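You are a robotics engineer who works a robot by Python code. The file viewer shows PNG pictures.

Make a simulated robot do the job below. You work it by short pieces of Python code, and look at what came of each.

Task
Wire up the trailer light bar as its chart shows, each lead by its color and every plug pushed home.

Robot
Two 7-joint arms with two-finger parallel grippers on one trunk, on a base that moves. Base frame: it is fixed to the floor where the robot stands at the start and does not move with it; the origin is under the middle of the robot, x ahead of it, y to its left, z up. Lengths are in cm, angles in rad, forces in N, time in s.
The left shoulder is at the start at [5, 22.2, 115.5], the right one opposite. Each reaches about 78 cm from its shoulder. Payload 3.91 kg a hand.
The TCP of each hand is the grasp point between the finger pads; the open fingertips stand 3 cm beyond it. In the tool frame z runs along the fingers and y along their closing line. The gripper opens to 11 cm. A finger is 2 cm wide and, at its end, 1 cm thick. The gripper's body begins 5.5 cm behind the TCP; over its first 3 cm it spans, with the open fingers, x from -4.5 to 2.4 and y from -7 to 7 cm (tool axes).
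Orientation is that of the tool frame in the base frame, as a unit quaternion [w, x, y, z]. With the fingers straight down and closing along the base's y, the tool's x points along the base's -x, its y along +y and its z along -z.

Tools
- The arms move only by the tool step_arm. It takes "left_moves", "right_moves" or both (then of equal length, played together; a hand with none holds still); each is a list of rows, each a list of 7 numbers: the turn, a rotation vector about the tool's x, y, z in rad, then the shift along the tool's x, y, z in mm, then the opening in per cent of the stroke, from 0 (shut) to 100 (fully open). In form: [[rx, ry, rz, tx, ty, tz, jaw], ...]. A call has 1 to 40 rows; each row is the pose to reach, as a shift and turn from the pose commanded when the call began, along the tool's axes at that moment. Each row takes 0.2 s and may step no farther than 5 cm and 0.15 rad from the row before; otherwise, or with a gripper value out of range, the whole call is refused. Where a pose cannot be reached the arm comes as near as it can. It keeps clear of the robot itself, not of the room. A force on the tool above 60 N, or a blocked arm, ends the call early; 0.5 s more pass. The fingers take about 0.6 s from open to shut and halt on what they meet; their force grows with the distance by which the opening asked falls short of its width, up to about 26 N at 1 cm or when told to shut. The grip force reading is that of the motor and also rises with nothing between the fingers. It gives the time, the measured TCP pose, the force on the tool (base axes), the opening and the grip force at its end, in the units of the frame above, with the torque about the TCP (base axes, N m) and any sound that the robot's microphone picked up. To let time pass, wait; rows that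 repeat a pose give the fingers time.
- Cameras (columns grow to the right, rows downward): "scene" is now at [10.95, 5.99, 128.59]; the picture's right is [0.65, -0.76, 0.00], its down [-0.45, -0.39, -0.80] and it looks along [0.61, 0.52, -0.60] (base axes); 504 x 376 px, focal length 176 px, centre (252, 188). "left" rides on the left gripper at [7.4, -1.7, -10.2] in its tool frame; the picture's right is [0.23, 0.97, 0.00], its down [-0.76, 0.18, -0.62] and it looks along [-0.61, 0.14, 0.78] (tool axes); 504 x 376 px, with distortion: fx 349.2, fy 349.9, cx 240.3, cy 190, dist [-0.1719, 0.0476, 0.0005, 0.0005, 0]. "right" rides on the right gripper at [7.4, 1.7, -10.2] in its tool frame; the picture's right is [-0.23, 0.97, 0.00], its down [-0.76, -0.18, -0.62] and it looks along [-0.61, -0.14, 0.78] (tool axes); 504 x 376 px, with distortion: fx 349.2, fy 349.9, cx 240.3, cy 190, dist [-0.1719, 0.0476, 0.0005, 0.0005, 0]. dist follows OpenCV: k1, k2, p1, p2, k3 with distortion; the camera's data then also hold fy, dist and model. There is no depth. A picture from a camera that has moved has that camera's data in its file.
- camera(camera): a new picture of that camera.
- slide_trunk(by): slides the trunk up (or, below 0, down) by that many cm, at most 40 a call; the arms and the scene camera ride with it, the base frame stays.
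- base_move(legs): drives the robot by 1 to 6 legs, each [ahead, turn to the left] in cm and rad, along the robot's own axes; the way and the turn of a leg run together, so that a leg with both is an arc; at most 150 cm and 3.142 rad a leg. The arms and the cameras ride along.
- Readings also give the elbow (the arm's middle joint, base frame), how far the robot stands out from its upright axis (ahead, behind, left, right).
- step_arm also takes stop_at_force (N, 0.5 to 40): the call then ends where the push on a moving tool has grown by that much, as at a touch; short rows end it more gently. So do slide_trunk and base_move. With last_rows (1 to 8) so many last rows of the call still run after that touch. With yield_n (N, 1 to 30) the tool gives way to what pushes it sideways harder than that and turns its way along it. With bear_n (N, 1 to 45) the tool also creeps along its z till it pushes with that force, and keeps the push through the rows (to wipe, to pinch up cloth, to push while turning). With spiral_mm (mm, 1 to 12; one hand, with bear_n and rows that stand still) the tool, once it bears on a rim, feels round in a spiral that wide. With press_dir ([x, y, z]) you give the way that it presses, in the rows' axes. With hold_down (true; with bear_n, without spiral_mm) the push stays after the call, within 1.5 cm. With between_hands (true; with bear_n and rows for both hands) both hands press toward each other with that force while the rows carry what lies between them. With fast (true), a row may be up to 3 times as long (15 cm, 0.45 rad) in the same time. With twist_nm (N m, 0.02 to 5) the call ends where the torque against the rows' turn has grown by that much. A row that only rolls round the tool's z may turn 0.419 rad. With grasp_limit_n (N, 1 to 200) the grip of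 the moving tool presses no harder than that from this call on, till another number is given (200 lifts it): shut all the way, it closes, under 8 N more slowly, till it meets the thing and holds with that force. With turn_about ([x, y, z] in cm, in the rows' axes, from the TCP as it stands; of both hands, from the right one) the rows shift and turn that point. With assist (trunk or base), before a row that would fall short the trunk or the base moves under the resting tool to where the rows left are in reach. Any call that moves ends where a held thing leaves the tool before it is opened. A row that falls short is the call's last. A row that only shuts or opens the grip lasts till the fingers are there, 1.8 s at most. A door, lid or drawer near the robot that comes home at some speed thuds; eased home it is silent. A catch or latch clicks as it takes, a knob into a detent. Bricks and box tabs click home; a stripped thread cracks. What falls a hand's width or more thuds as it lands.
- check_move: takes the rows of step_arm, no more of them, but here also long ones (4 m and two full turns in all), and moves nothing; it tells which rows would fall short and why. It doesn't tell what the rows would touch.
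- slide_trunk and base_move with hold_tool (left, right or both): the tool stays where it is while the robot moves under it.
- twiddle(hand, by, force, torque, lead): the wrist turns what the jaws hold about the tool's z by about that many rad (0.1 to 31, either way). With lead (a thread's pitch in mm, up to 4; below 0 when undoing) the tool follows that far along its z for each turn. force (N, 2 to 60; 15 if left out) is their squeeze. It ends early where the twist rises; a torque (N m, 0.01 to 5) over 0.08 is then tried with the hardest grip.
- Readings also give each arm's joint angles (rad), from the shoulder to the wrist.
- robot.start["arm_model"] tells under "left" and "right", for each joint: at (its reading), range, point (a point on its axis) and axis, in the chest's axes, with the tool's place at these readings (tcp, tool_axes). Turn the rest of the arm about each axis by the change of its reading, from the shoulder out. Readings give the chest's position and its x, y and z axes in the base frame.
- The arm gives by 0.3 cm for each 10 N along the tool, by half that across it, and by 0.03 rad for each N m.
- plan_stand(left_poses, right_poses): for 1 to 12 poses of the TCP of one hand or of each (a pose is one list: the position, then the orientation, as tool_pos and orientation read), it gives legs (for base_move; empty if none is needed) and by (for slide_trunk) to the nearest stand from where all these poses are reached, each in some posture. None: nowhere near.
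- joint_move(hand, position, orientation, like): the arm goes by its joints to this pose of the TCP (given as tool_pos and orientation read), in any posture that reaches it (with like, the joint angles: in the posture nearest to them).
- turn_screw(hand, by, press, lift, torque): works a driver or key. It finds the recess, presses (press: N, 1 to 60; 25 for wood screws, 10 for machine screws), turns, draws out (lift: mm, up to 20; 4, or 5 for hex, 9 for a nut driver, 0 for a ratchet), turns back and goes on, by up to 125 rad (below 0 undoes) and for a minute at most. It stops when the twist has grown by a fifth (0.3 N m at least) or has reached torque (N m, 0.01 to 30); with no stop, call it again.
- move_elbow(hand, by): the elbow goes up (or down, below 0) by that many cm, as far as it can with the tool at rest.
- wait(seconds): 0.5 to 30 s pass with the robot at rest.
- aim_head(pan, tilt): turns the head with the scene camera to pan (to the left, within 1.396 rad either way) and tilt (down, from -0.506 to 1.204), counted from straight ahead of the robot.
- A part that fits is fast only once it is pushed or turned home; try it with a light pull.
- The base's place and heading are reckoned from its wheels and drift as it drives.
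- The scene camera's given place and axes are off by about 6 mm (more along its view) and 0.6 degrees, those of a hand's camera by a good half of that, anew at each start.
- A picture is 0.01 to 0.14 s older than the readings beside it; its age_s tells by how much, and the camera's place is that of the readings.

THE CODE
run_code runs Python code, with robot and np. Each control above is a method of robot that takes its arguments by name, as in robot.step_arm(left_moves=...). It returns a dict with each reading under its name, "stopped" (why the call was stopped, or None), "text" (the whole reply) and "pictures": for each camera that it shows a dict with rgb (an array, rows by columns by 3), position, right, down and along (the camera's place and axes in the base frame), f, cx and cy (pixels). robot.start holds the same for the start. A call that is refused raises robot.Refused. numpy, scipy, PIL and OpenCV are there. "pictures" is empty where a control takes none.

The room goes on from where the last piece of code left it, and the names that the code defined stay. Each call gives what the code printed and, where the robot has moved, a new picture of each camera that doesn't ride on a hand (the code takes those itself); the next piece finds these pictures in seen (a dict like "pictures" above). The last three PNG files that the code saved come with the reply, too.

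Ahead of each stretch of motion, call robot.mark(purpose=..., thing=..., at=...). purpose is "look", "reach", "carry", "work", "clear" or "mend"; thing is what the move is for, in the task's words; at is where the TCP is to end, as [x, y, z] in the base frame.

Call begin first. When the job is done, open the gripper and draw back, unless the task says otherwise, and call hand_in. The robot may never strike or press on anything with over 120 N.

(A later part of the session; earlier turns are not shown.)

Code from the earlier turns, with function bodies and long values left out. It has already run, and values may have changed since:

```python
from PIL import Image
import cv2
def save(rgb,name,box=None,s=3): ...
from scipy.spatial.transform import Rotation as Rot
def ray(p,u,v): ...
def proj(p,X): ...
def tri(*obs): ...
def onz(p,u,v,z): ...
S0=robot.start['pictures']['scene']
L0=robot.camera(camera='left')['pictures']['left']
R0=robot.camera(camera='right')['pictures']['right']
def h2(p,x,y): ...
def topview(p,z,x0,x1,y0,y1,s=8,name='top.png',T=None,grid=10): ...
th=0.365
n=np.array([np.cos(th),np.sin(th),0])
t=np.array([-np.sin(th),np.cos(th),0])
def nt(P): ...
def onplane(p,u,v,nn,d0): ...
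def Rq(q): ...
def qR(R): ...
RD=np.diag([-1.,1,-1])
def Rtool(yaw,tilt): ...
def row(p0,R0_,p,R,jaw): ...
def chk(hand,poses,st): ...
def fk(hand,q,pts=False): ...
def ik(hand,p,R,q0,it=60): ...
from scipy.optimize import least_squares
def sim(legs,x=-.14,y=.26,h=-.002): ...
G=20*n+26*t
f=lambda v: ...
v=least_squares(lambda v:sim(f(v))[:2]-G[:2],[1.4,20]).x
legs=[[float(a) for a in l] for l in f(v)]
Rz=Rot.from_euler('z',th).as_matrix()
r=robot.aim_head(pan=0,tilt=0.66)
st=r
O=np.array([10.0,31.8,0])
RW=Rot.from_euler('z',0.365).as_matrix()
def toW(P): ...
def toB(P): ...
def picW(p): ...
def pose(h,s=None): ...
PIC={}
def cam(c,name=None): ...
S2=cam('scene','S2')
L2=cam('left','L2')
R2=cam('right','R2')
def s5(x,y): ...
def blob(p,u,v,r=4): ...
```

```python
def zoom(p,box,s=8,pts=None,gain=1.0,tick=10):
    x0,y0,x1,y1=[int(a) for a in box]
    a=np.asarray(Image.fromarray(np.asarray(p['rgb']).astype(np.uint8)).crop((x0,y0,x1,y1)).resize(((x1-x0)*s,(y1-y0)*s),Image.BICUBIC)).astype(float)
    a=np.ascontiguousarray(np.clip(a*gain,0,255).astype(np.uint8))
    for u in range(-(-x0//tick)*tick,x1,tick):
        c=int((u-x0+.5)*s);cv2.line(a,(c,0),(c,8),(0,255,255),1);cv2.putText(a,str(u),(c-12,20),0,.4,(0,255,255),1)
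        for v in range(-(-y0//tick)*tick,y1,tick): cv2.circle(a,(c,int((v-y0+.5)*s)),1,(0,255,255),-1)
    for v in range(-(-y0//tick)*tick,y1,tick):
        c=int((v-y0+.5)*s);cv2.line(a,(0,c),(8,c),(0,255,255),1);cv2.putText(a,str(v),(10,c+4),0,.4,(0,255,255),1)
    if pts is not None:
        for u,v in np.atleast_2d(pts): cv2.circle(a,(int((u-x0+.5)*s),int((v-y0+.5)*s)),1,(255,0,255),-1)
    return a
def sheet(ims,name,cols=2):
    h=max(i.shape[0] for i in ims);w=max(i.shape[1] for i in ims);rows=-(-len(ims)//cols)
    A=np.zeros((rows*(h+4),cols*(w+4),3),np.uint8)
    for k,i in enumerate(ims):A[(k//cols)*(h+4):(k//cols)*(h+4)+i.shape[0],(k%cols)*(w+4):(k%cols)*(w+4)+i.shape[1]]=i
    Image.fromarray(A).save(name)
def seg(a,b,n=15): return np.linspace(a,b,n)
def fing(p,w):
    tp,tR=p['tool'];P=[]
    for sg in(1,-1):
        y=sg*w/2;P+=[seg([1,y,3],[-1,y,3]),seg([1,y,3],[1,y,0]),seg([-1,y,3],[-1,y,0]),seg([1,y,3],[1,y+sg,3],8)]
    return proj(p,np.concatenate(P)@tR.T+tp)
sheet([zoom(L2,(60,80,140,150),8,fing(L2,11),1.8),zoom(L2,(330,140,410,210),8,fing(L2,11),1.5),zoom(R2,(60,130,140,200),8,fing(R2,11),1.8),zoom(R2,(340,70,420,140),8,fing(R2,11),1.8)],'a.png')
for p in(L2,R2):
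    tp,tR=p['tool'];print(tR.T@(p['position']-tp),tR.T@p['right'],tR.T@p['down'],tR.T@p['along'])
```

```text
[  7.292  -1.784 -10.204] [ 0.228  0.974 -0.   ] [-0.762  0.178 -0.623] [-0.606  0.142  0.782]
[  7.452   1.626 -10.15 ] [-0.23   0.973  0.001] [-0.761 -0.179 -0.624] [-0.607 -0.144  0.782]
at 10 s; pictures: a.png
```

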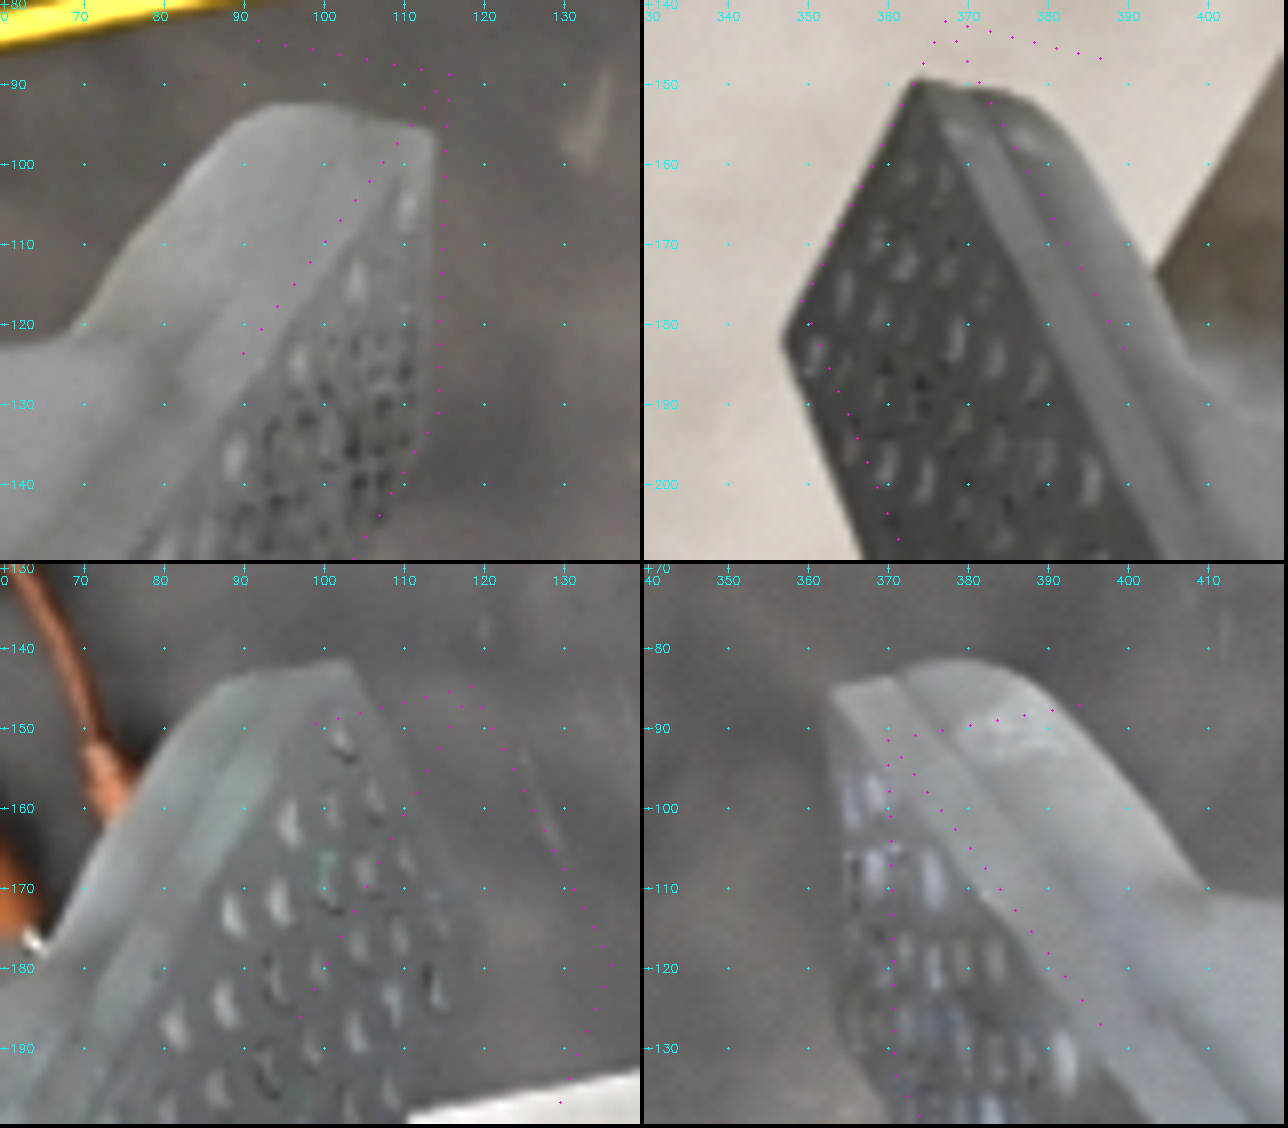

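```python
def toolpic(p):
    h=p['cam'];q=dict(p);sg=1 if h=='right' else -1
    q['position']=np.array([7.4,1.74*sg,-10.18]);al=np.array([-.607,-.1428*sg,.7817]);rt=np.array([-.229*sg,.9734,0])
    al/=np.linalg.norm(al);rt-=al*(rt@al);rt/=np.linalg.norm(rt)
    q['along']=al;q['right']=rt;q['down']=np.cross(al,rt);return q
TL,TR=toolpic(L2),toolpic(R2)
BL=[blob(TL,*b,r) for b,r in[((22,250),17),((132,271),17),((381,305.5),14),((459,313),13)]]
BR=[blob(TR,*b,r) for b,r in[((66,301),15),((338.5,265),18),((462,242),18)]]
for b in BL+BR: print(b[1:],onplane(*b,np.array([1,0,0]),2.4))
sheet([zoom(b[0],(b[1]-20,b[2]-20,b[1]+20,b[2]+20),7,[b[1:]],2) for b in BL+BR],'a.png',4)
L0w,R0w,S0w=picW(L0),picW(R0),picW(S0)
for k,p,c in(('L0',L0w,'left'),('R0',R0w,'right'),('S0',S0w,'scene')):p['cam']=c;PIC[k]=p
sheet([zoom(p,(u-15,v-15,u+15,v+15),9) for p,u,v in[(S2,133,206),(S2,371,206),(S2,50,311),(S2,454,315),(L2,245,224),(R2,25,215),(R0w,226,110),(S0w,359,264),(S0w,350,192),(S0w,176,160),(S0w,123,195)]],'b.png',4)
```

```text
(np.float64(22.727034259823537), np.float64(249.90649426353298)) [ 2.4   -4.395 -6.481]
(np.float64(131.67735548099665), np.float64(270.6711402013091)) [ 2.4   -2.471 -6.494]
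(np.float64(380.1257048092869), np.float64(304.86442786069654)) [ 2.4    2.225 -6.509]
(np.float64(457.76369583905506), np.float64(312.31088187024824)) [ 2.4    4.152 -6.517]
(np.float64(67.07056588230606), np.float64(300.39146725482647)) [ 2.4   -3.095 -6.319]
(np.float64(337.9167270094134), np.float64(264.53023171614774)) [ 2.4    2.313 -6.324]
(np.float64(461.3395442771218), np.float64(241.4613074592792)) [ 2.4    4.527 -6.315]
at 10 s; pictures: a.png, b.png
```

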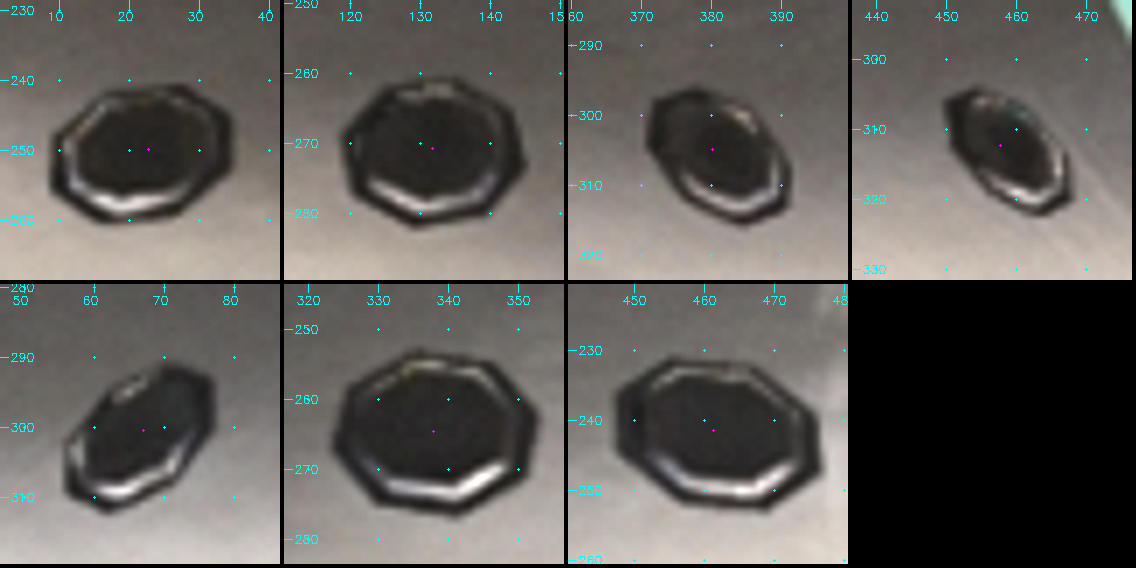

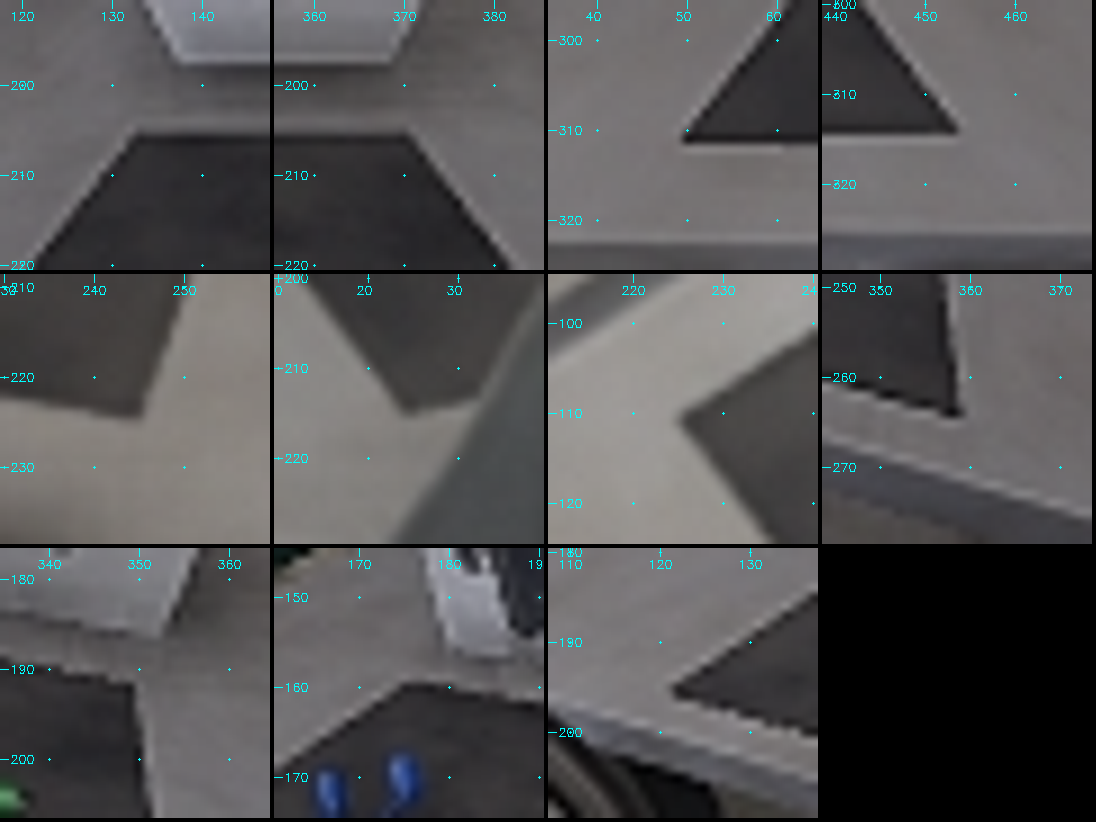

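```python
PAR={};PRI={}
def par(n,v,s): 
    if n not in PAR: PAR[n]=np.atleast_1d(np.array(v,float));PRI[n]=(PAR[n].copy(),np.broadcast_to(np.array(s,float),PAR[n].shape))
par('c_left',np.zeros(6),[.3]*3+[.006]*3);par('c_right',np.zeros(6),[.3]*3+[.006]*3);par('c_scene',np.zeros(6),[.6,.6,1]+[.01]*3)
par('bar',[62.7,0,89],[5,.05,5])   # x at y=0, slope, z
for k,y in dict(L=38.5,M=23,C=.3,G=-17.5,P=-26.7,R=-38.3).items():par('y'+k,y,3)
par('pitch',3.5,.3);par('mat',[42.5,0,0,84.5,16,42],[5,5,.05,5,3,3])
par('pad',[.9,3.0,0],[.15,.1,.03]);par('bolt',[2.3,-6.4,2.4,4.4],.5)
for k in(0,):par('base%d'%k,np.zeros(3),[.5,.5,.01])
for k in('L0','R0','S0'):PIC[k]['base']=0
for k in('L2','R2','S2'):PIC[k]['base']=1
TL['base']=TR['base']=None;PIC['TL']=TL;PIC['TR']=TR
def rv(v): return cv2.Rodrigues(np.array(v,float))[0]
def fix(p,P=None,name=None,base=True):
    P=P or PAR;q=dict(p);c=P['c_'+p['cam']];M=np.stack([p['right'],p['down'],p['along']],1)
    pos=p['position']+M@c[:3];M=M@rv(c[3:])
    if name and 'n_'+name in P: e=P['n_'+name];pos=pos+e[:3];M=rv(e[3:])@M
    b='base%s'%p.get('base')
    if base and b in P: Z=rv([0,0,P[b][2]]);pos=Z@pos+np.r_[P[b][:2],0];M=Z@M
    q['position']=pos;q['right'],q['down'],q['along']=M.T;return q
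def sock(k,P=None):
    P=P or PAR
    y=P['yC'][0]+P['pitch'][0]*(2-'ABCDE'.index(k)) if k in 'ABCDE' else P['y'+k][0]
    return np.array([P['bar'][0]+P['bar'][1]*y,y,P['bar'][2]])
def point(k,P):
    if k[0]=='s':return sock(k[1],P)
    if k[0]=='mat':m=P['mat'];return rv([0,0,m[2]])@np.array([k[1]*m[4],k[2]*m[5],0])+[m[0],m[1],m[3]]
    if k[0]=='pad':m=P['pad'];return np.array([k[1]*m[0],k[2]*(k[3]/2+m[2]),m[1]])
    if k[0]=='bolt':m=P['bolt'];return np.array([m[0],np.sign(k[1])*m[1+abs(k[1])],m[1]])
    if k[0]=='p':return P['p_'+k[1]]
OBS=[]
def ob(pic,k,u,v,s=.5):
    if pic not in('TL','TR'):par('n_'+pic,np.zeros(6),[.04]*3+[.001]*3)
    OBS.append((pic,k,u,v,s))
def solve(verbose=True):
    names=list(PAR);sz=np.cumsum([0]+[len(PAR[n]) for n in names])
    x0=np.concatenate([PAR[n] for n in names]);m=np.concatenate([PRI[n][0] for n in names]);s=np.concatenate([PRI[n][1] for n in names])
    by={}
    for o in OBS:by.setdefault(o[0],[]).append(o)
    def res(x):
        P={n:x[sz[i]:sz[i+1]] for i,n in enumerate(names)};out=[]
        for pic,L in by.items():
            uv=np.atleast_2d(proj(fix(PIC[pic],P,pic),[point(o[1],P) for o in L]));a=np.array([o[2:] for o in L])
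            out.append(((uv-a[:,:2])/a[:,2:]).ravel())
        return np.concatenate(out+[(x-m)/s])
    r=least_squares(res,x0,x_scale=s,max_nfev=15);sd=np.sqrt(np.diag(np.linalg.inv(r.jac.T@r.jac)))
    for i,n in enumerate(names):
        PAR[n]=r.x[sz[i]:sz[i+1]]
        if verbose and not n.startswith('n_'):print(n,np.round(PAR[n],4).tolist(),'+-',np.round(sd[sz[i]:sz[i+1]],3))
    L=[o for l in by.values() for o in l];e=r.fun[:2*len(L)].reshape(-1,2)
    print('rms',np.sqrt((e**2).mean()),[(o[0],o[1],np.round(x,1).tolist()) for o,x in zip(L,e) if np.abs(x).max()>2.2])
for k,u,v in[(-2,21.8,250.7),(-1,131.8,271.1),(1,381.2,305.6),(2,458.9,313.1)]:ob('TL',('bolt',k),u,v)
for k,u,v in[(-1,66.4,301.3),(1,338.3,264.8),(2,462,242)]:ob('TR',('bolt',k),u,v)
for a,b,u,v,s in[(1,-1,113.6,95.7,.7),(-1,-1,112.7,137.5,2),(1,1,363.3,149.2,.7),(-1,1,346.5,182,.7)]:ob('TL',('pad',a,b,11),u,v,s)
for a,b,u,v,s in[(1,-1,103,141.3,.7),(-1,-1,120,175,3),(1,1,362.6,85,.7),(-1,1,363.6,127,3)]:ob('TR',('pad',a,b,11),u,v,s)
for pic,a,b,u,v in[('S2',1,1,132.5,205.3),('S2',1,-1,370.7,205.4),('S2',-1,1,49,311.4),('S2',-1,-1,454.2,314.5),('L2',1,1,245.2,224.6),('R2',1,-1,24.3,215.4),('R0',-1,-1,225,110.6),('S0',-1,-1,359.1,264.7),('S0',1,-1,349.5,191.5),('S0',1,1,175,159.4),('S0',-1,1,120.8,195.6)]:ob(pic,('mat',a,b),u,v,.6)
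for k,x in dict(L=261,M=474,A=683,B=732,C=780,D=829,E=877,G=1029,P=1157,R=1321).items():ob('S2',('s',k),*blob(*s5(x,248),2)[1:],.3)
for k,b in dict(A=(589,401),B=(545,409),C=(500,417),D=(457,424),E=(415,431),G=(290,452),M=(783,367),L=(972,333)).items():ob('R2',('s',k),*blob(*h2(R2,*b),4)[1:],.3)
for k,(x,y) in dict(M=(408,474),A=(548,497),B=(582,503),C=(616,509),D=(652,516),E=(688,522),G=(808,541),P=(914,558),R=(1061,583)).items():ob('S0',('s',k),*blob(S0,130+x/5-.5,60+y/5-.5,2)[1:],.4)
def px(pic,x,y): return (95+x/5-.5,140+y/5-.5) if pic=='S2' else (130+x/5-.5,60+y/5-.5) if pic=='S0' else (x/2-.5,y/2-.5)
for k,L in dict(y1=[('S2',122,633),('L2',426,130),('S0',135,628)],y2=[('S2',100,709),('L2',416,57),('S0',115,658)],b1=[('S2',163,466),('L2',453,298),('R2',973,110)],b2=[('S2',229,433),('L2',406,322),('R2',934,149)],w1=[('S2',878,489),('R2',361,202),('L0',488,378)],w2=[('S2',878,547),('R2',348,150),('L0',486,333)],g1=[('S2',1375,449),('R2',33,322),('R0',666,383)],g2=[('S2',1432,499),('R0',632,362)],br2=[('S2',1241,409),('R2',114,334),('R0',751,372)]).items():
    par('p_'+k,onz(S2,*px(*L[0]),85),5)
    for l in L:ob(l[0],('p',k),*px(*l),.8)
solve()
print('br1',onz(fix(S2),*px('S2',1180,409),PAR['mat'][3]+.7))
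```

```text
c_left [0.0604, -0.1059, -0.1246, 0.0024, -0.0006, -0.0026] +- [0.036 0.078 0.1   0.004 0.002 0.001]
c_right [0.295, 0.1525, 0.5158, 0.0016, 0.0048, 0.0011] +- [0.035 0.074 0.098 0.003 0.002 0.002]
c_scene [0.0016, 0.4062, -0.9084, 0.0029, -0.0051, 0.0063] +- [0.219 0.236 0.139 0.003 0.003 0.002]
bar [64.0036, 0.0084, 88.1287] +- [0.326 0.002 0.339]
yL [39.7757] +- [0.231]
yM [23.7506] +- [0.137]
yC [0.7027] +- [0.137]
yG [-17.8389] +- [0.26]
yP [-27.3071] +- [0.318]
yR [-39.2515] +- [0.394]
pitch [3.6085] +- [0.03]
mat [42.9971, 0.8666, -0.0085, 83.7416, 17.0259, 44.0732] +- [0.192 0.138 0.003 0.316 0.116 0.254]
pad [0.9575, 2.9613, 0.0105] +- [0.02  0.09  0.028]
bolt [2.3102, -6.3341, 2.4846, 4.5233] +- [0.067 0.105 0.033 0.058]
base0 [1.1215, -0.175, -0.0035] +- [0.181 0.219 0.003]
p_y1 [36.244, 35.0867, 84.6415] +- [0.175 0.118 0.367]
p_y2 [32.3793, 33.7843, 84.6054] +- [0.151 0.108 0.353]
p_b1 [46.9799, 38.91, 84.4113] +- [0.242 0.16  0.348]
p_b2 [49.5172, 36.2087, 84.4322] +- [0.256 0.148 0.347]
p_w1 [44.9093, -5.2649, 84.6119] +- [0.34  0.2   0.588]
p_w2 [40.9975, -4.898, 84.6703] +- [0.291 0.194 0.583]
p_g1 [47.7175, -36.1908, 84.6234] +- [0.262 0.341 0.357]
p_g2 [43.9555, -37.6122, 84.7258] +- [0.371 0.36  0.506]
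p_br2 [50.7094, -29.3926, 84.7523] +- [0.275 0.303 0.358]
rms 0.310880485120462 []
br1 [ 51.33  -25.55   84.442]
at 10 s; pictures: none, as the robot has not moved
```

```python
from scipy.spatial.transform import Slerp
from scipy.ndimage import gaussian_filter1d
TILT=0.3;JAW={'left':100.,'right':100.}
def plan(h,wps,v=4.0,w=.13,smooth=.06,start=None,nrows=None):
    p0,Ra=start or pose(h);W=[(p0,Ra,JAW[h])]+[(np.array(p,float),R,j) for p,R,j in wps]
    d=[max(np.linalg.norm(b[0]-a[0])/v,Rot.from_matrix(a[1].T@b[1]).magnitude()/w,1e-3) for a,b in zip(W,W[1:])]
    s=np.r_[0,np.cumsum(d)];N=400;u=np.linspace(0,s[-1],N)
    Q=np.array([Rot.from_matrix(a[1]).as_quat() for a in W])
    Qs=Slerp(s,Rot.from_quat(Q))(u).as_quat()
    for i in range(1,N):
        if Qs[i]@Qs[i-1]<0:Qs[i]*=-1
    X=np.c_[np.stack([np.interp(u,s,[a[0][k] for a in W]) for k in range(3)],1),Qs,np.interp(u,s,[a[2] for a in W])]
    if len(W)>2 and smooth:
        E=np.r_[2*X[0]-X[:0:-1],X,2*X[-1]-X[-2::-1]];X=gaussian_filter1d(E,smooth*N,axis=0)[N-1:2*N-1]
    n=nrows or int(np.ceil(s[-1]+2.5));k=np.arange(n)+.5
    sp=np.minimum(1,np.minimum(k,n-k)/2.5);f=np.cumsum(sp)/sp.sum()
    Y=np.stack([np.interp(f,np.linspace(0,1,N),X[:,k]) for k in range(8)],1)
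    return [(y[:3],Rot.from_quat(y[3:7]).as_matrix(),float(np.clip(y[7],0,100))) for y in Y]
def rows(h,T):
    p0,Ra=pose(h);return [[float(a) for a in row(p0,Ra,*x)] for x in T]
def ypr(R): 
    a=Rot.from_matrix(R@RD).as_euler('ZYX');return np.array([a[0],-a[1],a[2]])
def rep(h,r):
    p,R=pose(h,r);print(h,'t',r['clock'],'pos',p,'ypr',ypr(R),'F',RW.T@np.array(r[h+'_wrist_force']),'grip',r[h+'_grip_width'],r[h+'_finger_force'],'q',r[h+'_joint angles'],'stop',r['stopped'])
    base={l.split(':')[0] for l in robot.start['text'].split('\n')}
    for l in r['text'].split('\n'):
        if l.split(':')[0] not in base:print('   >>',l)
def run(T,**kw):
    global st
    r=robot.step_arm(**{h+'_moves':rows(h,t_) for h,t_ in T.items()},**kw);st=r
    for h,t_ in T.items():JAW[h]=t_[-1][2];rep(h,r)
    return r
def check(T): return robot.check_move(**{h+'_moves':rows(h,t_) for h,t_ in T.items()})['text']
def go(h,wps,v=4.,w=.13,smooth=.06,**kw):
    T={h:plan(h,wps,v,w,smooth)};c=check(T)
    if 'every row' not in c: raise Exception(c)
    return run(T,**kw)
def mark(pu,thing,p): robot.mark(purpose=pu,thing=thing,at=toB(p))
def ax(yaw): return np.array([np.cos(yaw),np.sin(yaw),0])
GT=np.array([0,0,2.6])
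def grasp_pose(c,yaw,back=.2,tilt=None):
    R=Rtool(yaw,TILT if tilt is None else tilt);return np.array(c)-back*ax(yaw)-R@GT,R
gp,gR=grasp_pose([51.3,-25.55,84.5],0)
mark('reach','brown lead, first plug',gp)
go('right',[(gp-6*gR[:,2],gR,28)])
p=cam('right','R3');p['base']=1
Image.fromarray(zoom(p,(0,0,504,376),2,tick=50)).save('a.png')
print(toolpic(p)['position'],p['tool'][1].T@(p['position']-p['tool'][0]))
```

```text
right t 13.2 pos [ 48.483 -25.72   92.8  ] ypr [-0.001  0.297 -0.004] F [-0.058  0.129 -0.1  ] grip 3.23 0.1 q [1.587, 0.988, -1.756, 1.859, 1.286, -1.222, 0.935] stop None
   >> right joints allow a turn about the tool's z of: [2.094, -4.014]
[  7.4    1.74 -10.18] [  7.594   1.651 -10.071]
at 13 s; pictures: scene, a.png
```

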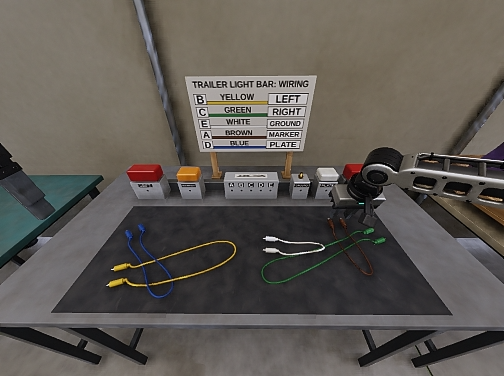

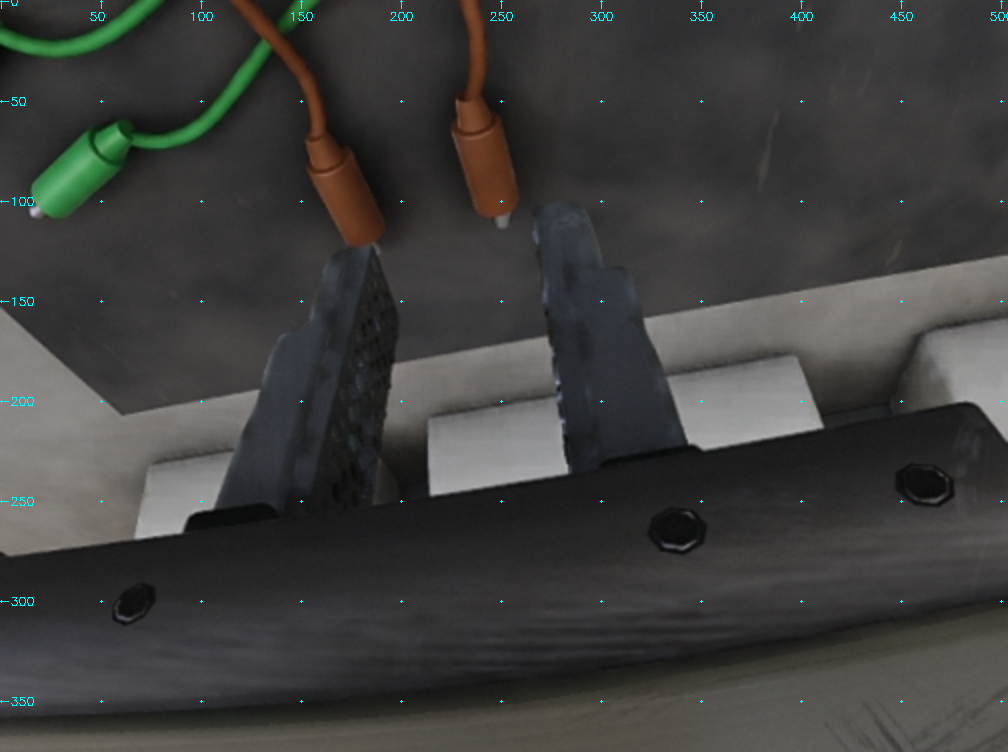

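```python
def tool_from_cam(p):
    t_=toolpic(p);Mt=np.stack([t_['right'],t_['down'],t_['along']],1);M=np.stack([p['right'],p['down'],p['along']],1)
    R=M@Mt.T;return p['position']-R@t_['position'],R
for i in range(2):
    q=cam('right');a,R=tool_from_cam(q);print(q['position'],a,ypr(R))
print('target',gp-6*gR[:,2])
for k in('R2','L2'):a,R=tool_from_cam(PIC[k]);print(k,a,ypr(R),PIC[k]['tool'][0],ypr(PIC[k]['tool'][1]))
print(st['text'])
def fkW(h,s=None):
    s=s or st;tp,tR=fk(h,s[h+'_joint angles']);C=np.array(s['chest axes']).T;return toW(C@tp+s['chest position']),RW.T@C@tR
a,R=fkW('right');print(a,ypr(R))
print(cam('scene')['position'],S2['position'],cam('left')['position'],L2['position'])
R3=PIC['R3']
sheet([zoom(R3,(205,35,285,125),9,gain=1.5),zoom(R3,(130,50,210,140),9,gain=1.5)],'a.png')
sheet([zoom(R3,(0,45,90,125),9,gain=1.3),zoom(R3,(40,185,110,255),9)],'b.png')
```

```text
[ 38.276 -24.025 100.2  ] [ 48.325 -25.798  92.632] [ 0.001  0.296 -0.005]
[ 38.276 -24.025 100.2  ] [ 48.325 -25.798  92.632] [ 0.001  0.296 -0.005]
target [ 48.559 -25.55   92.716]
R2 [ 33.774   5.637 120.962] [ 0.     0.    -0.001] [ 33.826   5.766 120.99 ] [ 0.001 -0.     0.   ]
L2 [ 30.568  37.01  113.337] [-0.     0.001 -0.001] [ 30.468  37.066 113.32 ] [ 0.001  0.002 -0.   ]
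clock: 13.2
left_tool_pos: [25.23, 77.3, 113.32]
left_orientation: [0.001, -0.182, 0.983, 0.0]
left_wrist_force: [0.5, -0.1, 0.0]
left_wrist_torque: [0.01, -0.01, 0.01]
left_grip_width: 11.0
left_finger_force: 0.2
left_joint angles: [0.213, 2.032, 0.105, 2.053, 2.124, -1.635, 0.476]
left_elbow: [-3.64, 78.86, 129.19]
right_tool_pos: [64.47, 25.08, 92.8]
right_orientation: [0.146, -0.179, 0.973, 0.025]
right_wrist_force: [-0.1, 0.1, -0.1]
right_wrist_torque: [-0.05, 0.01, 0.0]
right_grip_width: 3.23
right_finger_force: 0.1
right_joint angles: [1.587, 0.988, -1.756, 1.859, 1.286, -1.222, 0.935]
right_elbow: [48.16, -2.93, 115.73]
right joints allow a turn about the tool's z of: [2.094, -4.014]
trunk travel left (down, up): [-39.7, 8.6]
robot x, y, heading: [9.96, 31.75, 0.364]
stands out: [50.9, 29.3, 56.0, 52.6]
chest position: [10.15, 31.79, 115.9]
chest axes: [[0.9341, 0.3571, 0.0], [-0.3571, 0.9341, 0.0], [0.0, 0.0, 1.0]]
head pan, tilt: [0.0, 0.661]
[ 48.497 -25.633  92.79 ] [ 0.002  0.298 -0.005]
[ 13.257  -0.131 128.81 ] [ 13.247  -0.127 128.41 ] [ 23.158  35.278 123.51 ] [ 23.158  35.278 123.51 ]
at 13 s; pictures: a.png, b.png
```

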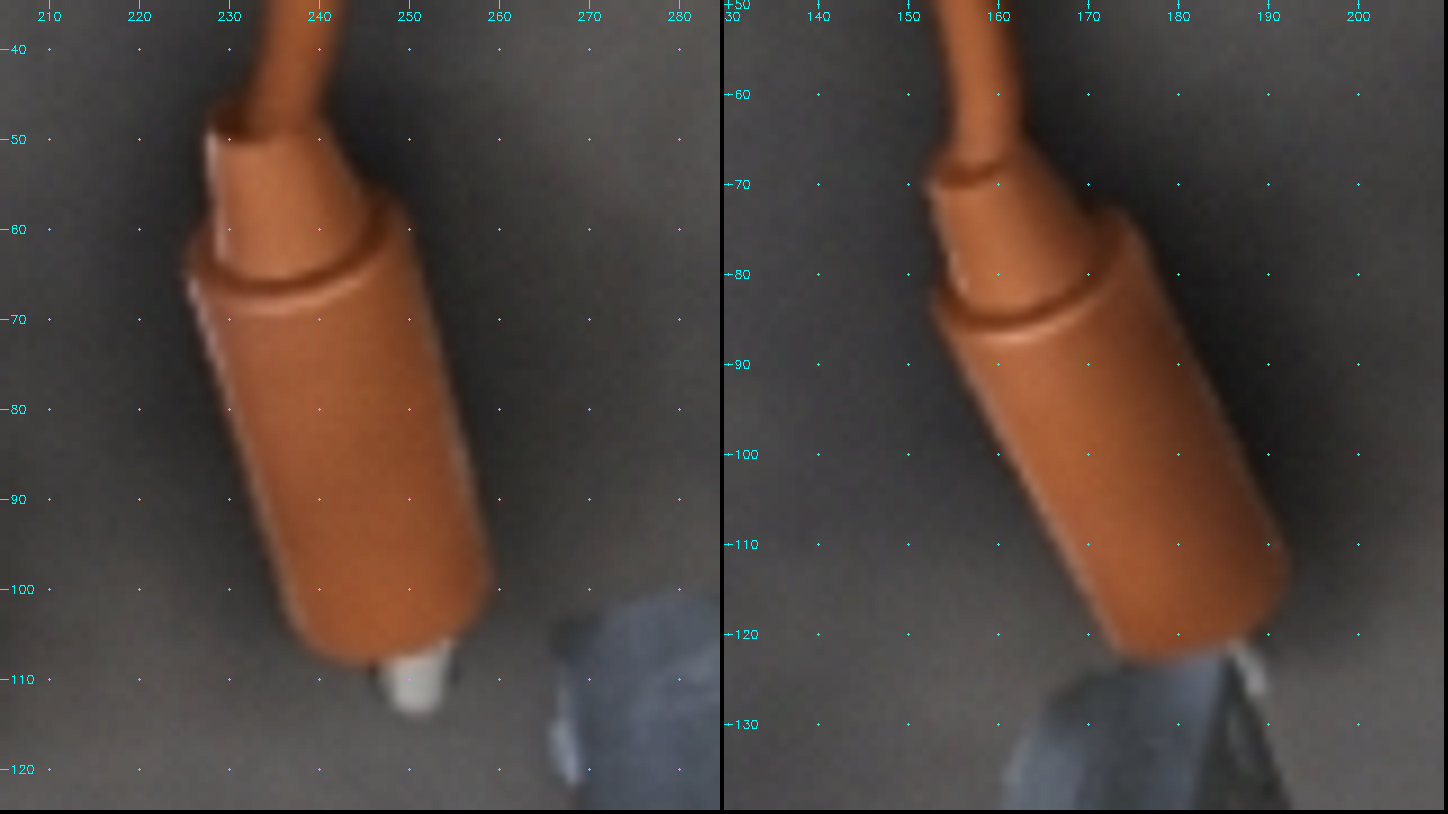

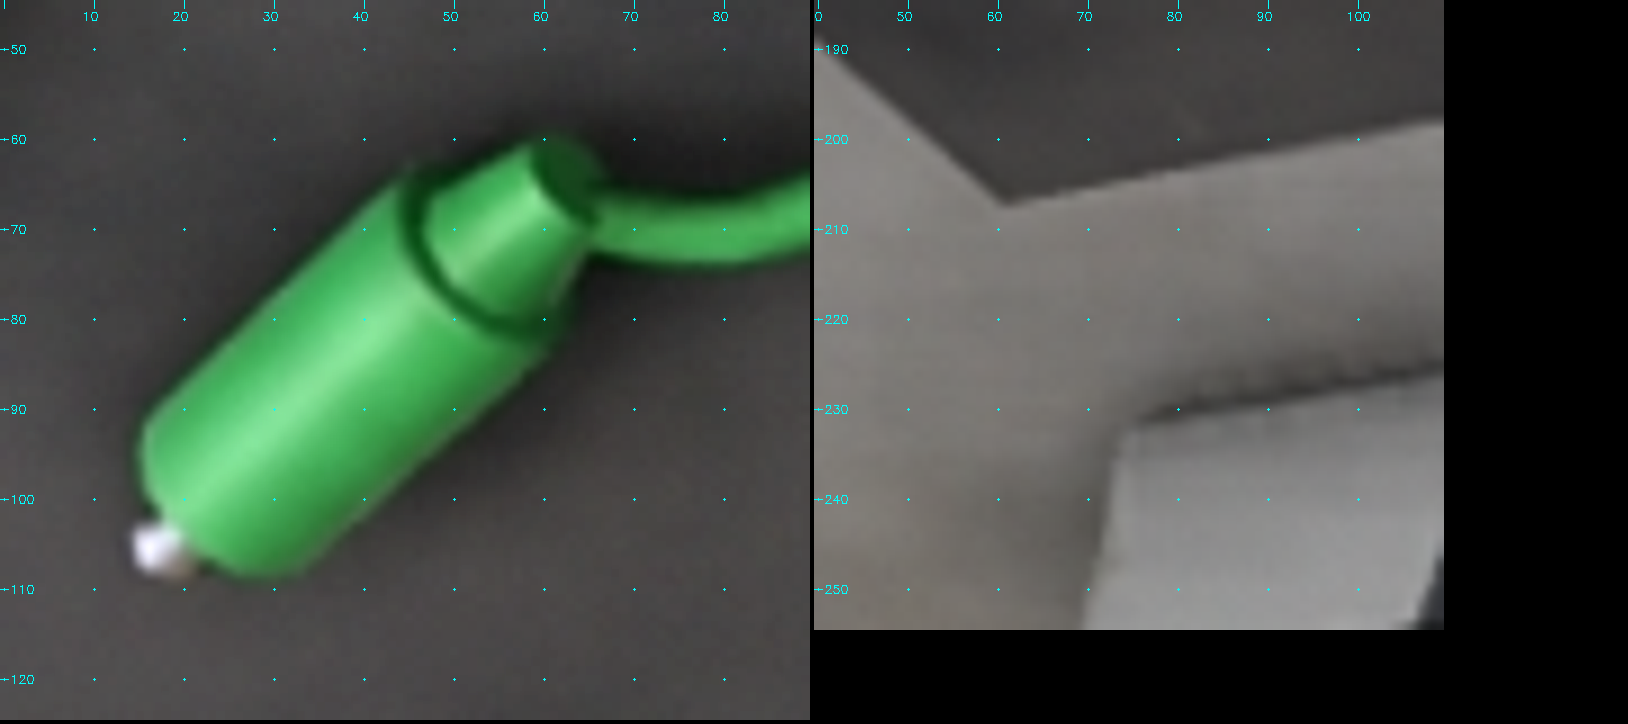

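```python
DIM=np.array([.65,2.8,1.1,.2,.8])  # barrel r, barrel len, pin len, pin r, cone len
ANG=np.linspace(0,2*np.pi,24,endpoint=False)
def pdir(yaw,pit): return np.array([np.cos(yaw)*np.cos(pit),np.sin(yaw)*np.cos(pit),np.sin(pit)])
def hulls(p,x,D=None):
    r,L,pl,pr,cl=DIM if D is None else D;a=pdir(x[3],x[4]);b=np.array([-np.sin(x[3]),np.cos(x[3]),0]);c=np.cross(a,b)
    ring=np.outer(np.cos(ANG),b)+np.outer(np.sin(ANG),c);H=[]
    for prof in([(-L/2,r-.07),(-L/2+.07,r),(L/2-.07,r),(L/2,r-.07)],[(-L/2,r*.77),(-L/2-cl,.3)],[(L/2,pr),(L/2+pl-.1,pr),(L/2+pl,pr*.55)]):
        uv=proj(p,np.concatenate([x[:3]+s*a+q*ring for s,q in prof])).astype(np.float32);H.append(cv2.convexHull(uv)[:,0].astype(float))
    return H
def sdpoly(H,U):
    A=H;B=np.roll(H,-1,0);E=B-A;l=np.linalg.norm(E,axis=1);k=l>1e-3;N=np.stack([E[k,1],-E[k,0]],1)/l[k,None]
    if ((H.mean(0)-A[k])*N).sum(1).mean()>0:N=-N
    return (U@N.T-(A[k]*N).sum(1)).max(1)
def feat(rgb,col):
    f=np.asarray(rgb).astype(float);R,G,B=f[...,0],f[...,1],f[...,2];S=R+G+B+25
    return dict(brown=(R-B)/S,green=(G-R)/S,blue=(B-R)/S,yellow=(R+G-2*B)/S/2,white=np.clip(S/500,0,.9))[col]
def fitplug(ps,col,x0,sig=(1,1,.1,.5,.05),dims=False,show='a.png',s=8,gain=1.4):
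    ps=ps if isinstance(ps,list) else [ps];x0=np.array(x0,float);sg=np.array(sig,float)
    if dims:x0=np.r_[x0,DIM[:2]];sg=np.r_[sg,.2,.5]
    x=x0.copy();Dx=lambda x:np.r_[x[5:7],DIM[2:]] if dims else DIM
    for blur,band in((4,22),(2,10),(.8,4)):
        data=[]
        for p in ps:
            H=hulls(p,x,Dx(x));sc=min(1,p['f']/np.linalg.norm(x[:3]-p['position'])/15);bd=max(3,band*sc);A=np.concatenate(H);lo=np.maximum(A.min(0)-bd,0).astype(int);hi=np.minimum(A.max(0)+bd,[503,375]).astype(int)
            Y,X=np.mgrid[lo[1]:hi[1]+1,lo[0]:hi[0]+1];U=np.stack([X.ravel(),Y.ravel()],1).astype(float);F=feat(p['rgb'],col)[Y,X].ravel()
            d=np.minimum(sdpoly(H[0],U),sdpoly(H[1],U));k=d<bd
            bg=np.median(F[k&(d>1)]);fg=np.percentile(F[d<0],65 if blur<1 else 80);data.append((p,U[k],np.clip((F[k]-bg)/(fg-bg),0,1),max(.8,blur*sc)))
        def res(x):
            o=[]
            for p,U,F,bl in data:
                H=hulls(p,x,Dx(x));d=np.minimum(sdpoly(H[0],U),sdpoly(H[1],U));o.append((.5-.5*np.tanh(d/bl/1.3)-F)/.7)
            return np.concatenate(o+[(x-x0)/sg])
        x=least_squares(lambda z:res(z-1+x),np.ones(len(x)),diff_step=2e-3,max_nfev=25).x-1+x
    if show: sheet([ovl(p,x,Dx(x),s,gain) for p in ps],show)
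    return x
def ovl(p,x,D=None,s=8,gain=1.4,m=45,pts=None):
    c=proj(p,x[:3]);box=[int(c[0]-m),int(c[1]-m),int(c[0]+m),int(c[1]+m)];a=zoom(p,box,s,pts,gain)
    for H in hulls(p,x,D):cv2.polylines(a,[((H-box[:2]+.5)*s).astype(np.int32)],True,(255,0,255),1)
    return a
PIC['R3']['position']=PIC['R3']['position']+0.6*np.array([.16,.12,.16])
ob('R3',('mat',1,-1),60.4,207.6,.5)
ims=[]
for pic,col,k,yaw in[('L2','yellow','y1',1.85),('L2','yellow','y2',1.9),('L2','blue','b1',.7),('L2','blue','b2',.7),('R3','brown','br2',0),('R3','green','g1',-1.2)]:
    p=fix(PIC[pic]);x=fitplug(p,col,np.r_[PAR['p_'+k][:2],84.45,yaw,0],(1,1,.01,.5,.003),True,None);print(k,x);ims.append(ovl(p,x,np.r_[x[5:7],DIM[2:]],10 if pic=='L2' else 5,1.3,25 if pic=='L2' else 50))
sheet(ims,'a.png',3)
```

```text
y1 [36.403 34.899 84.45   1.834 -0.     0.803  3.266]
y2 [32.473 33.634 84.45   1.846 -0.     0.788  3.208]
b1 [46.814 38.779 84.45   0.722  0.     0.745  3.054]
b2 [49.425 36.077 84.45   0.73   0.     0.763  3.067]
br2 [ 51.006 -29.313  84.451   0.009   0.      0.639   2.981]
g1 [ 47.872 -36.128  84.45   -1.242   0.      0.659   2.952]
at 13 s; pictures: a.png
```

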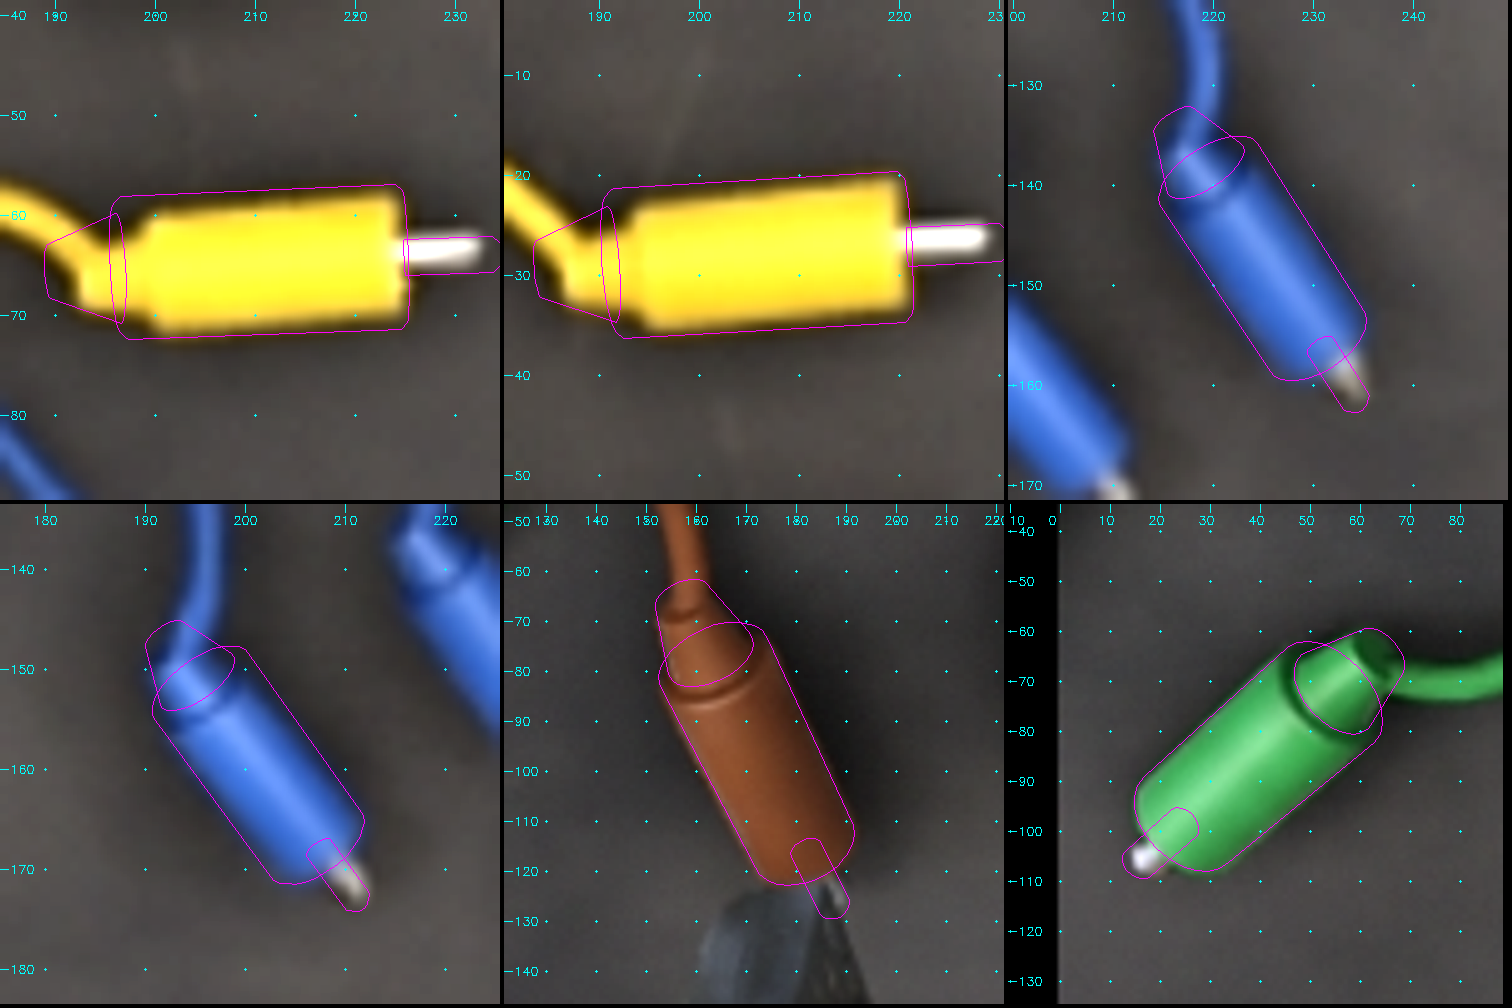

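```python
DIM=np.array([.65,2.8,.9,.19,.8])
def feat(rgb,col):
    f=np.asarray(rgb).astype(float);R,G,B=f[...,0],f[...,1],f[...,2];S=R+G+B+250
    return dict(brown=(R-B)/S,green=(G-R)/S,blue=(B-R)/S,yellow=(R+G-2*B)/(S+500),white=np.clip((S-250)/500,0,1.1))[col]
OBS[:]=[o for o in OBS if not(o[1][0]=='p' and o[0][0]!='S')]
ims=[];CN=dict(y='yellow',b='blue',w='white',g='green',br='brown');YAW=dict(y=1.84,b=.72,w=1.55,g=-1.24,br=0)
for k,pics in dict(y1=['L2'],y2=['L2'],b1=['L2','R2'],b2=['L2','R2'],w1=['L0','R2'],w2=['L0','R2'],g1=['R0','R2','R3'],g2=['R0'],br2=['R0','R2','R3']).items():
    for pic in pics:
        p=fix(PIC[pic],name=pic);x=fitplug(p,CN[k[:-1]],np.r_[PAR['p_'+k],YAW[k[:-1]],0],(1,1,.01,.5,.003),False,None)
        ob(pic,('p',k),*proj(p,x[:3]),.8 if pic=='R3' else .5);print(k,pic,x);ims.append(ovl(p,x,None,3 if pic=='R3' else 6,1.3,44 if pic=='R3' else 22))
sheet(ims,'b.png',6)
par('pz',0,1)
solve()
```

```text
y1 L2 [36.317 34.985 84.642  1.865  0.   ]
y2 L2 [32.414 33.692 84.606  1.868  0.   ]
b1 L2 [46.905 38.824 84.412  0.742  0.   ]
b1 R2 [46.896 38.858 84.411  0.779  0.   ]
b2 L2 [49.513 36.118 84.433  0.762  0.   ]
b2 R2 [49.457 36.11  84.432  0.771  0.   ]
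w1 L0 [44.979 -5.206 84.612  1.478 -0.   ]
w1 R2 [44.95  -5.168 84.612  1.491 -0.   ]
w2 L0 [41.034 -4.89  84.671  1.482 -0.   ]
w2 R2 [41.04  -4.851 84.67   1.496 -0.   ]
g1 R0 [ 47.618 -36.091  84.624  -1.265   0.   ]
g1 R2 [ 47.748 -36.046  84.623  -1.269   0.   ]
g1 R3 [ 47.793 -36.057  84.623  -1.231   0.   ]
g2 R0 [ 43.886 -37.435  84.726  -1.253   0.   ]
br2 R0 [ 50.602 -29.397  84.752   0.008   0.   ]
br2 R2 [ 50.823 -29.335  84.752   0.007   0.   ]
br2 R3 [ 50.808 -29.229  84.751   0.011   0.   ]
c_left [0.0767, -0.106, -0.1318, 0.0027, -0.0017, -0.0023] +- [0.032 0.072 0.096 0.003 0.002 0.001]
c_right [0.281, 0.1497, 0.5081, 0.0016, 0.0057, 0.0013] +- [0.027 0.069 0.093 0.002 0.002 0.001]
c_scene [-0.0007, 0.2902, -0.8548, 0.0023, -0.0061, 0.006] +- [0.205 0.198 0.127 0.003 0.003 0.002]
bar [63.7784, 0.0083, 88.3949] +- [0.222 0.002 0.226]
yL [39.6304] +- [0.196]
yM [23.6896] +- [0.119]
yC [0.7741] +- [0.07]
yG [-17.6522] +- [0.139]
yP [-27.0595] +- [0.177]
yR [-38.9229] +- [0.218]
pitch [3.5868] +- [0.022]
mat [42.9114, 0.9231, -0.0072, 84.0332, 16.9212, 43.8577] +- [0.14  0.089 0.002 0.173 0.082 0.142]
pad [0.9596, 2.9674, 0.0135] +- [0.02  0.089 0.027]
bolt [2.3335, -6.3503, 2.4757, 4.5086] +- [0.06  0.101 0.03  0.054]
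base0 [1.2601, -0.0836, -0.003] +- [0.126 0.168 0.003]
p_y1 [36.2046, 34.9587, 84.9336] +- [0.138 0.092 0.304]
p_y2 [32.3412, 33.6783, 84.8661] +- [0.118 0.086 0.294]
p_b1 [46.7828, 38.7603, 84.6445] +- [0.16  0.12  0.234]
p_b2 [49.3848, 36.063, 84.6162] +- [0.17  0.114 0.234]
p_w1 [44.8447, -5.0812, 84.9117] +- [0.234 0.125 0.428]
p_w2 [40.972, -4.7769, 84.9147] +- [0.199 0.122 0.423]
p_g1 [47.701, -35.9219, 84.767] +- [0.146 0.162 0.215]
p_g2 [43.778, -37.2076, 85.1346] +- [0.311 0.184 0.408]
p_br2 [50.7787, -29.2164, 84.7964] +- [0.171 0.105 0.214]
pz [0.0] +- [1.]
rms 0.30904137801702597 []
at 13 s; pictures: b.png
```

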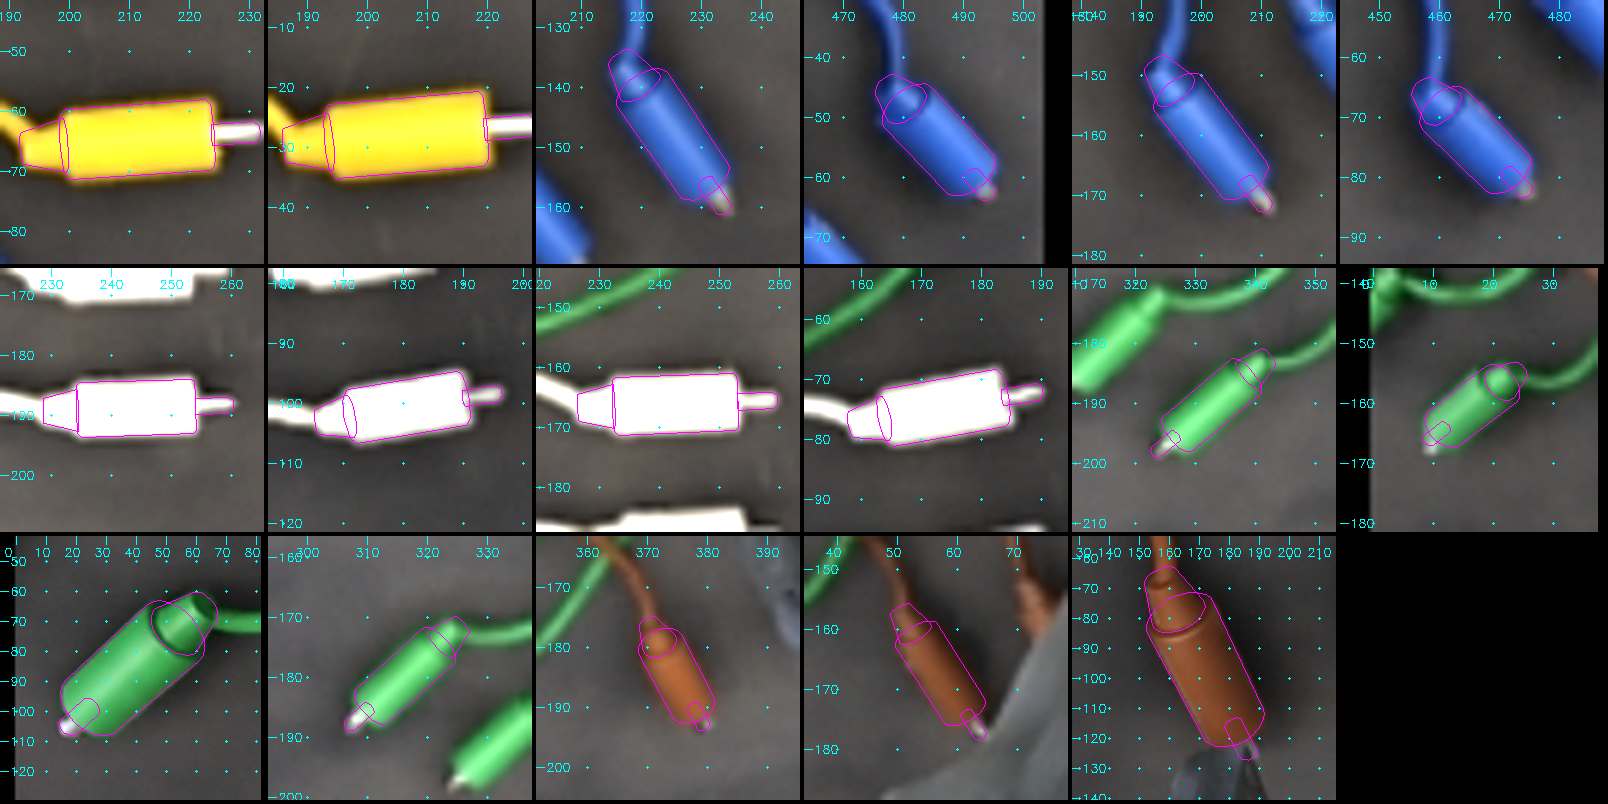

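```python
def here(h,name=None,base=None):
    # hand picture, placed by the tool's reading (the base of the next rows)
    p=cam(h);t_=toolpic(p);tp,tR=pose(h);a,R=tool_from_cam(p)
    if name:
        q=dict(p);q['position']=p['position']+.55*(tp-a);q['base']=BASE;PIC[name]=q
    t_=fix(t_);q=dict(t_);q['position']=tp+tR@t_['position']
    for k in('right','down','along'):q[k]=tR@t_[k]
    return q
BASE=1;ZP=84.72
p=here('right');x=fitplug(p,'brown',[51.1,-25.4,ZP,0,0],(1,1,.01,.5,.003),show=None);print(x)
gp,gR=grasp_pose(x[:3],x[3]);UP=np.array([0,0,1.])
go('right',[(gp+.5*UP,gR,28)],v=2.5)
p0=pose('right')[0]
r=run({'right':[(gp+d*UP,gR,28) for d in np.arange(.4,-.5,-.08)]},stop_at_force=2)
print(gp,tool_from_cam(cam('right'))[0],fkW('right')[0])
p=here('right','R4');x2=fitplug(p,'brown',x,(1,1,.3,.5,.003),show=None);print(x2)
sheet([ovl(p,x,s=5,m=75,gain=1.8),ovl(p,x2,s=5,m=75,gain=1.8)],'a.png')
```

```text
[ 50.96  -25.205  84.72   -0.009   0.001]
right t 14.5 pos [ 49.871 -25.309  87.79 ] ypr [-0.012  0.302  0.003] F [ 0.187 -0.071  0.2  ] grip 3.23 0.0 q [1.475, 0.92, -1.777, 1.754, 1.206, -1.115, 0.956] stop None
   >> right joints allow a turn about the tool's z of: [2.094, -4.014]
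right t 15.9 pos [ 50.091 -25.125  87.31 ] ypr [-0.012  0.304  0.003] F [ 0.637  0.827 -0.1  ] grip 3.24 0.0 q [1.468, 0.909, -1.775, 1.744, 1.201, -1.112, 0.96] stop stopped in row 5 (right hand): the force on the tool changed by as much as was asked; the commanded pose now lies on the row's line, as far along as the tool got
   >> right joints allow a turn about the tool's z of: [2.094, -4.014]
   >> stopped in row 5 (right hand): the force on the tool changed by as much as was asked; the commanded pose now lies on the row's line, as far along as the tool got
[ 49.992 -25.196  87.204] [ 50.112 -25.086  87.302] [ 50.156 -24.9    87.443]
[ 51.166 -25.383  84.353  -0.01    0.004]
at 16 s; pictures: scene, a.png
```

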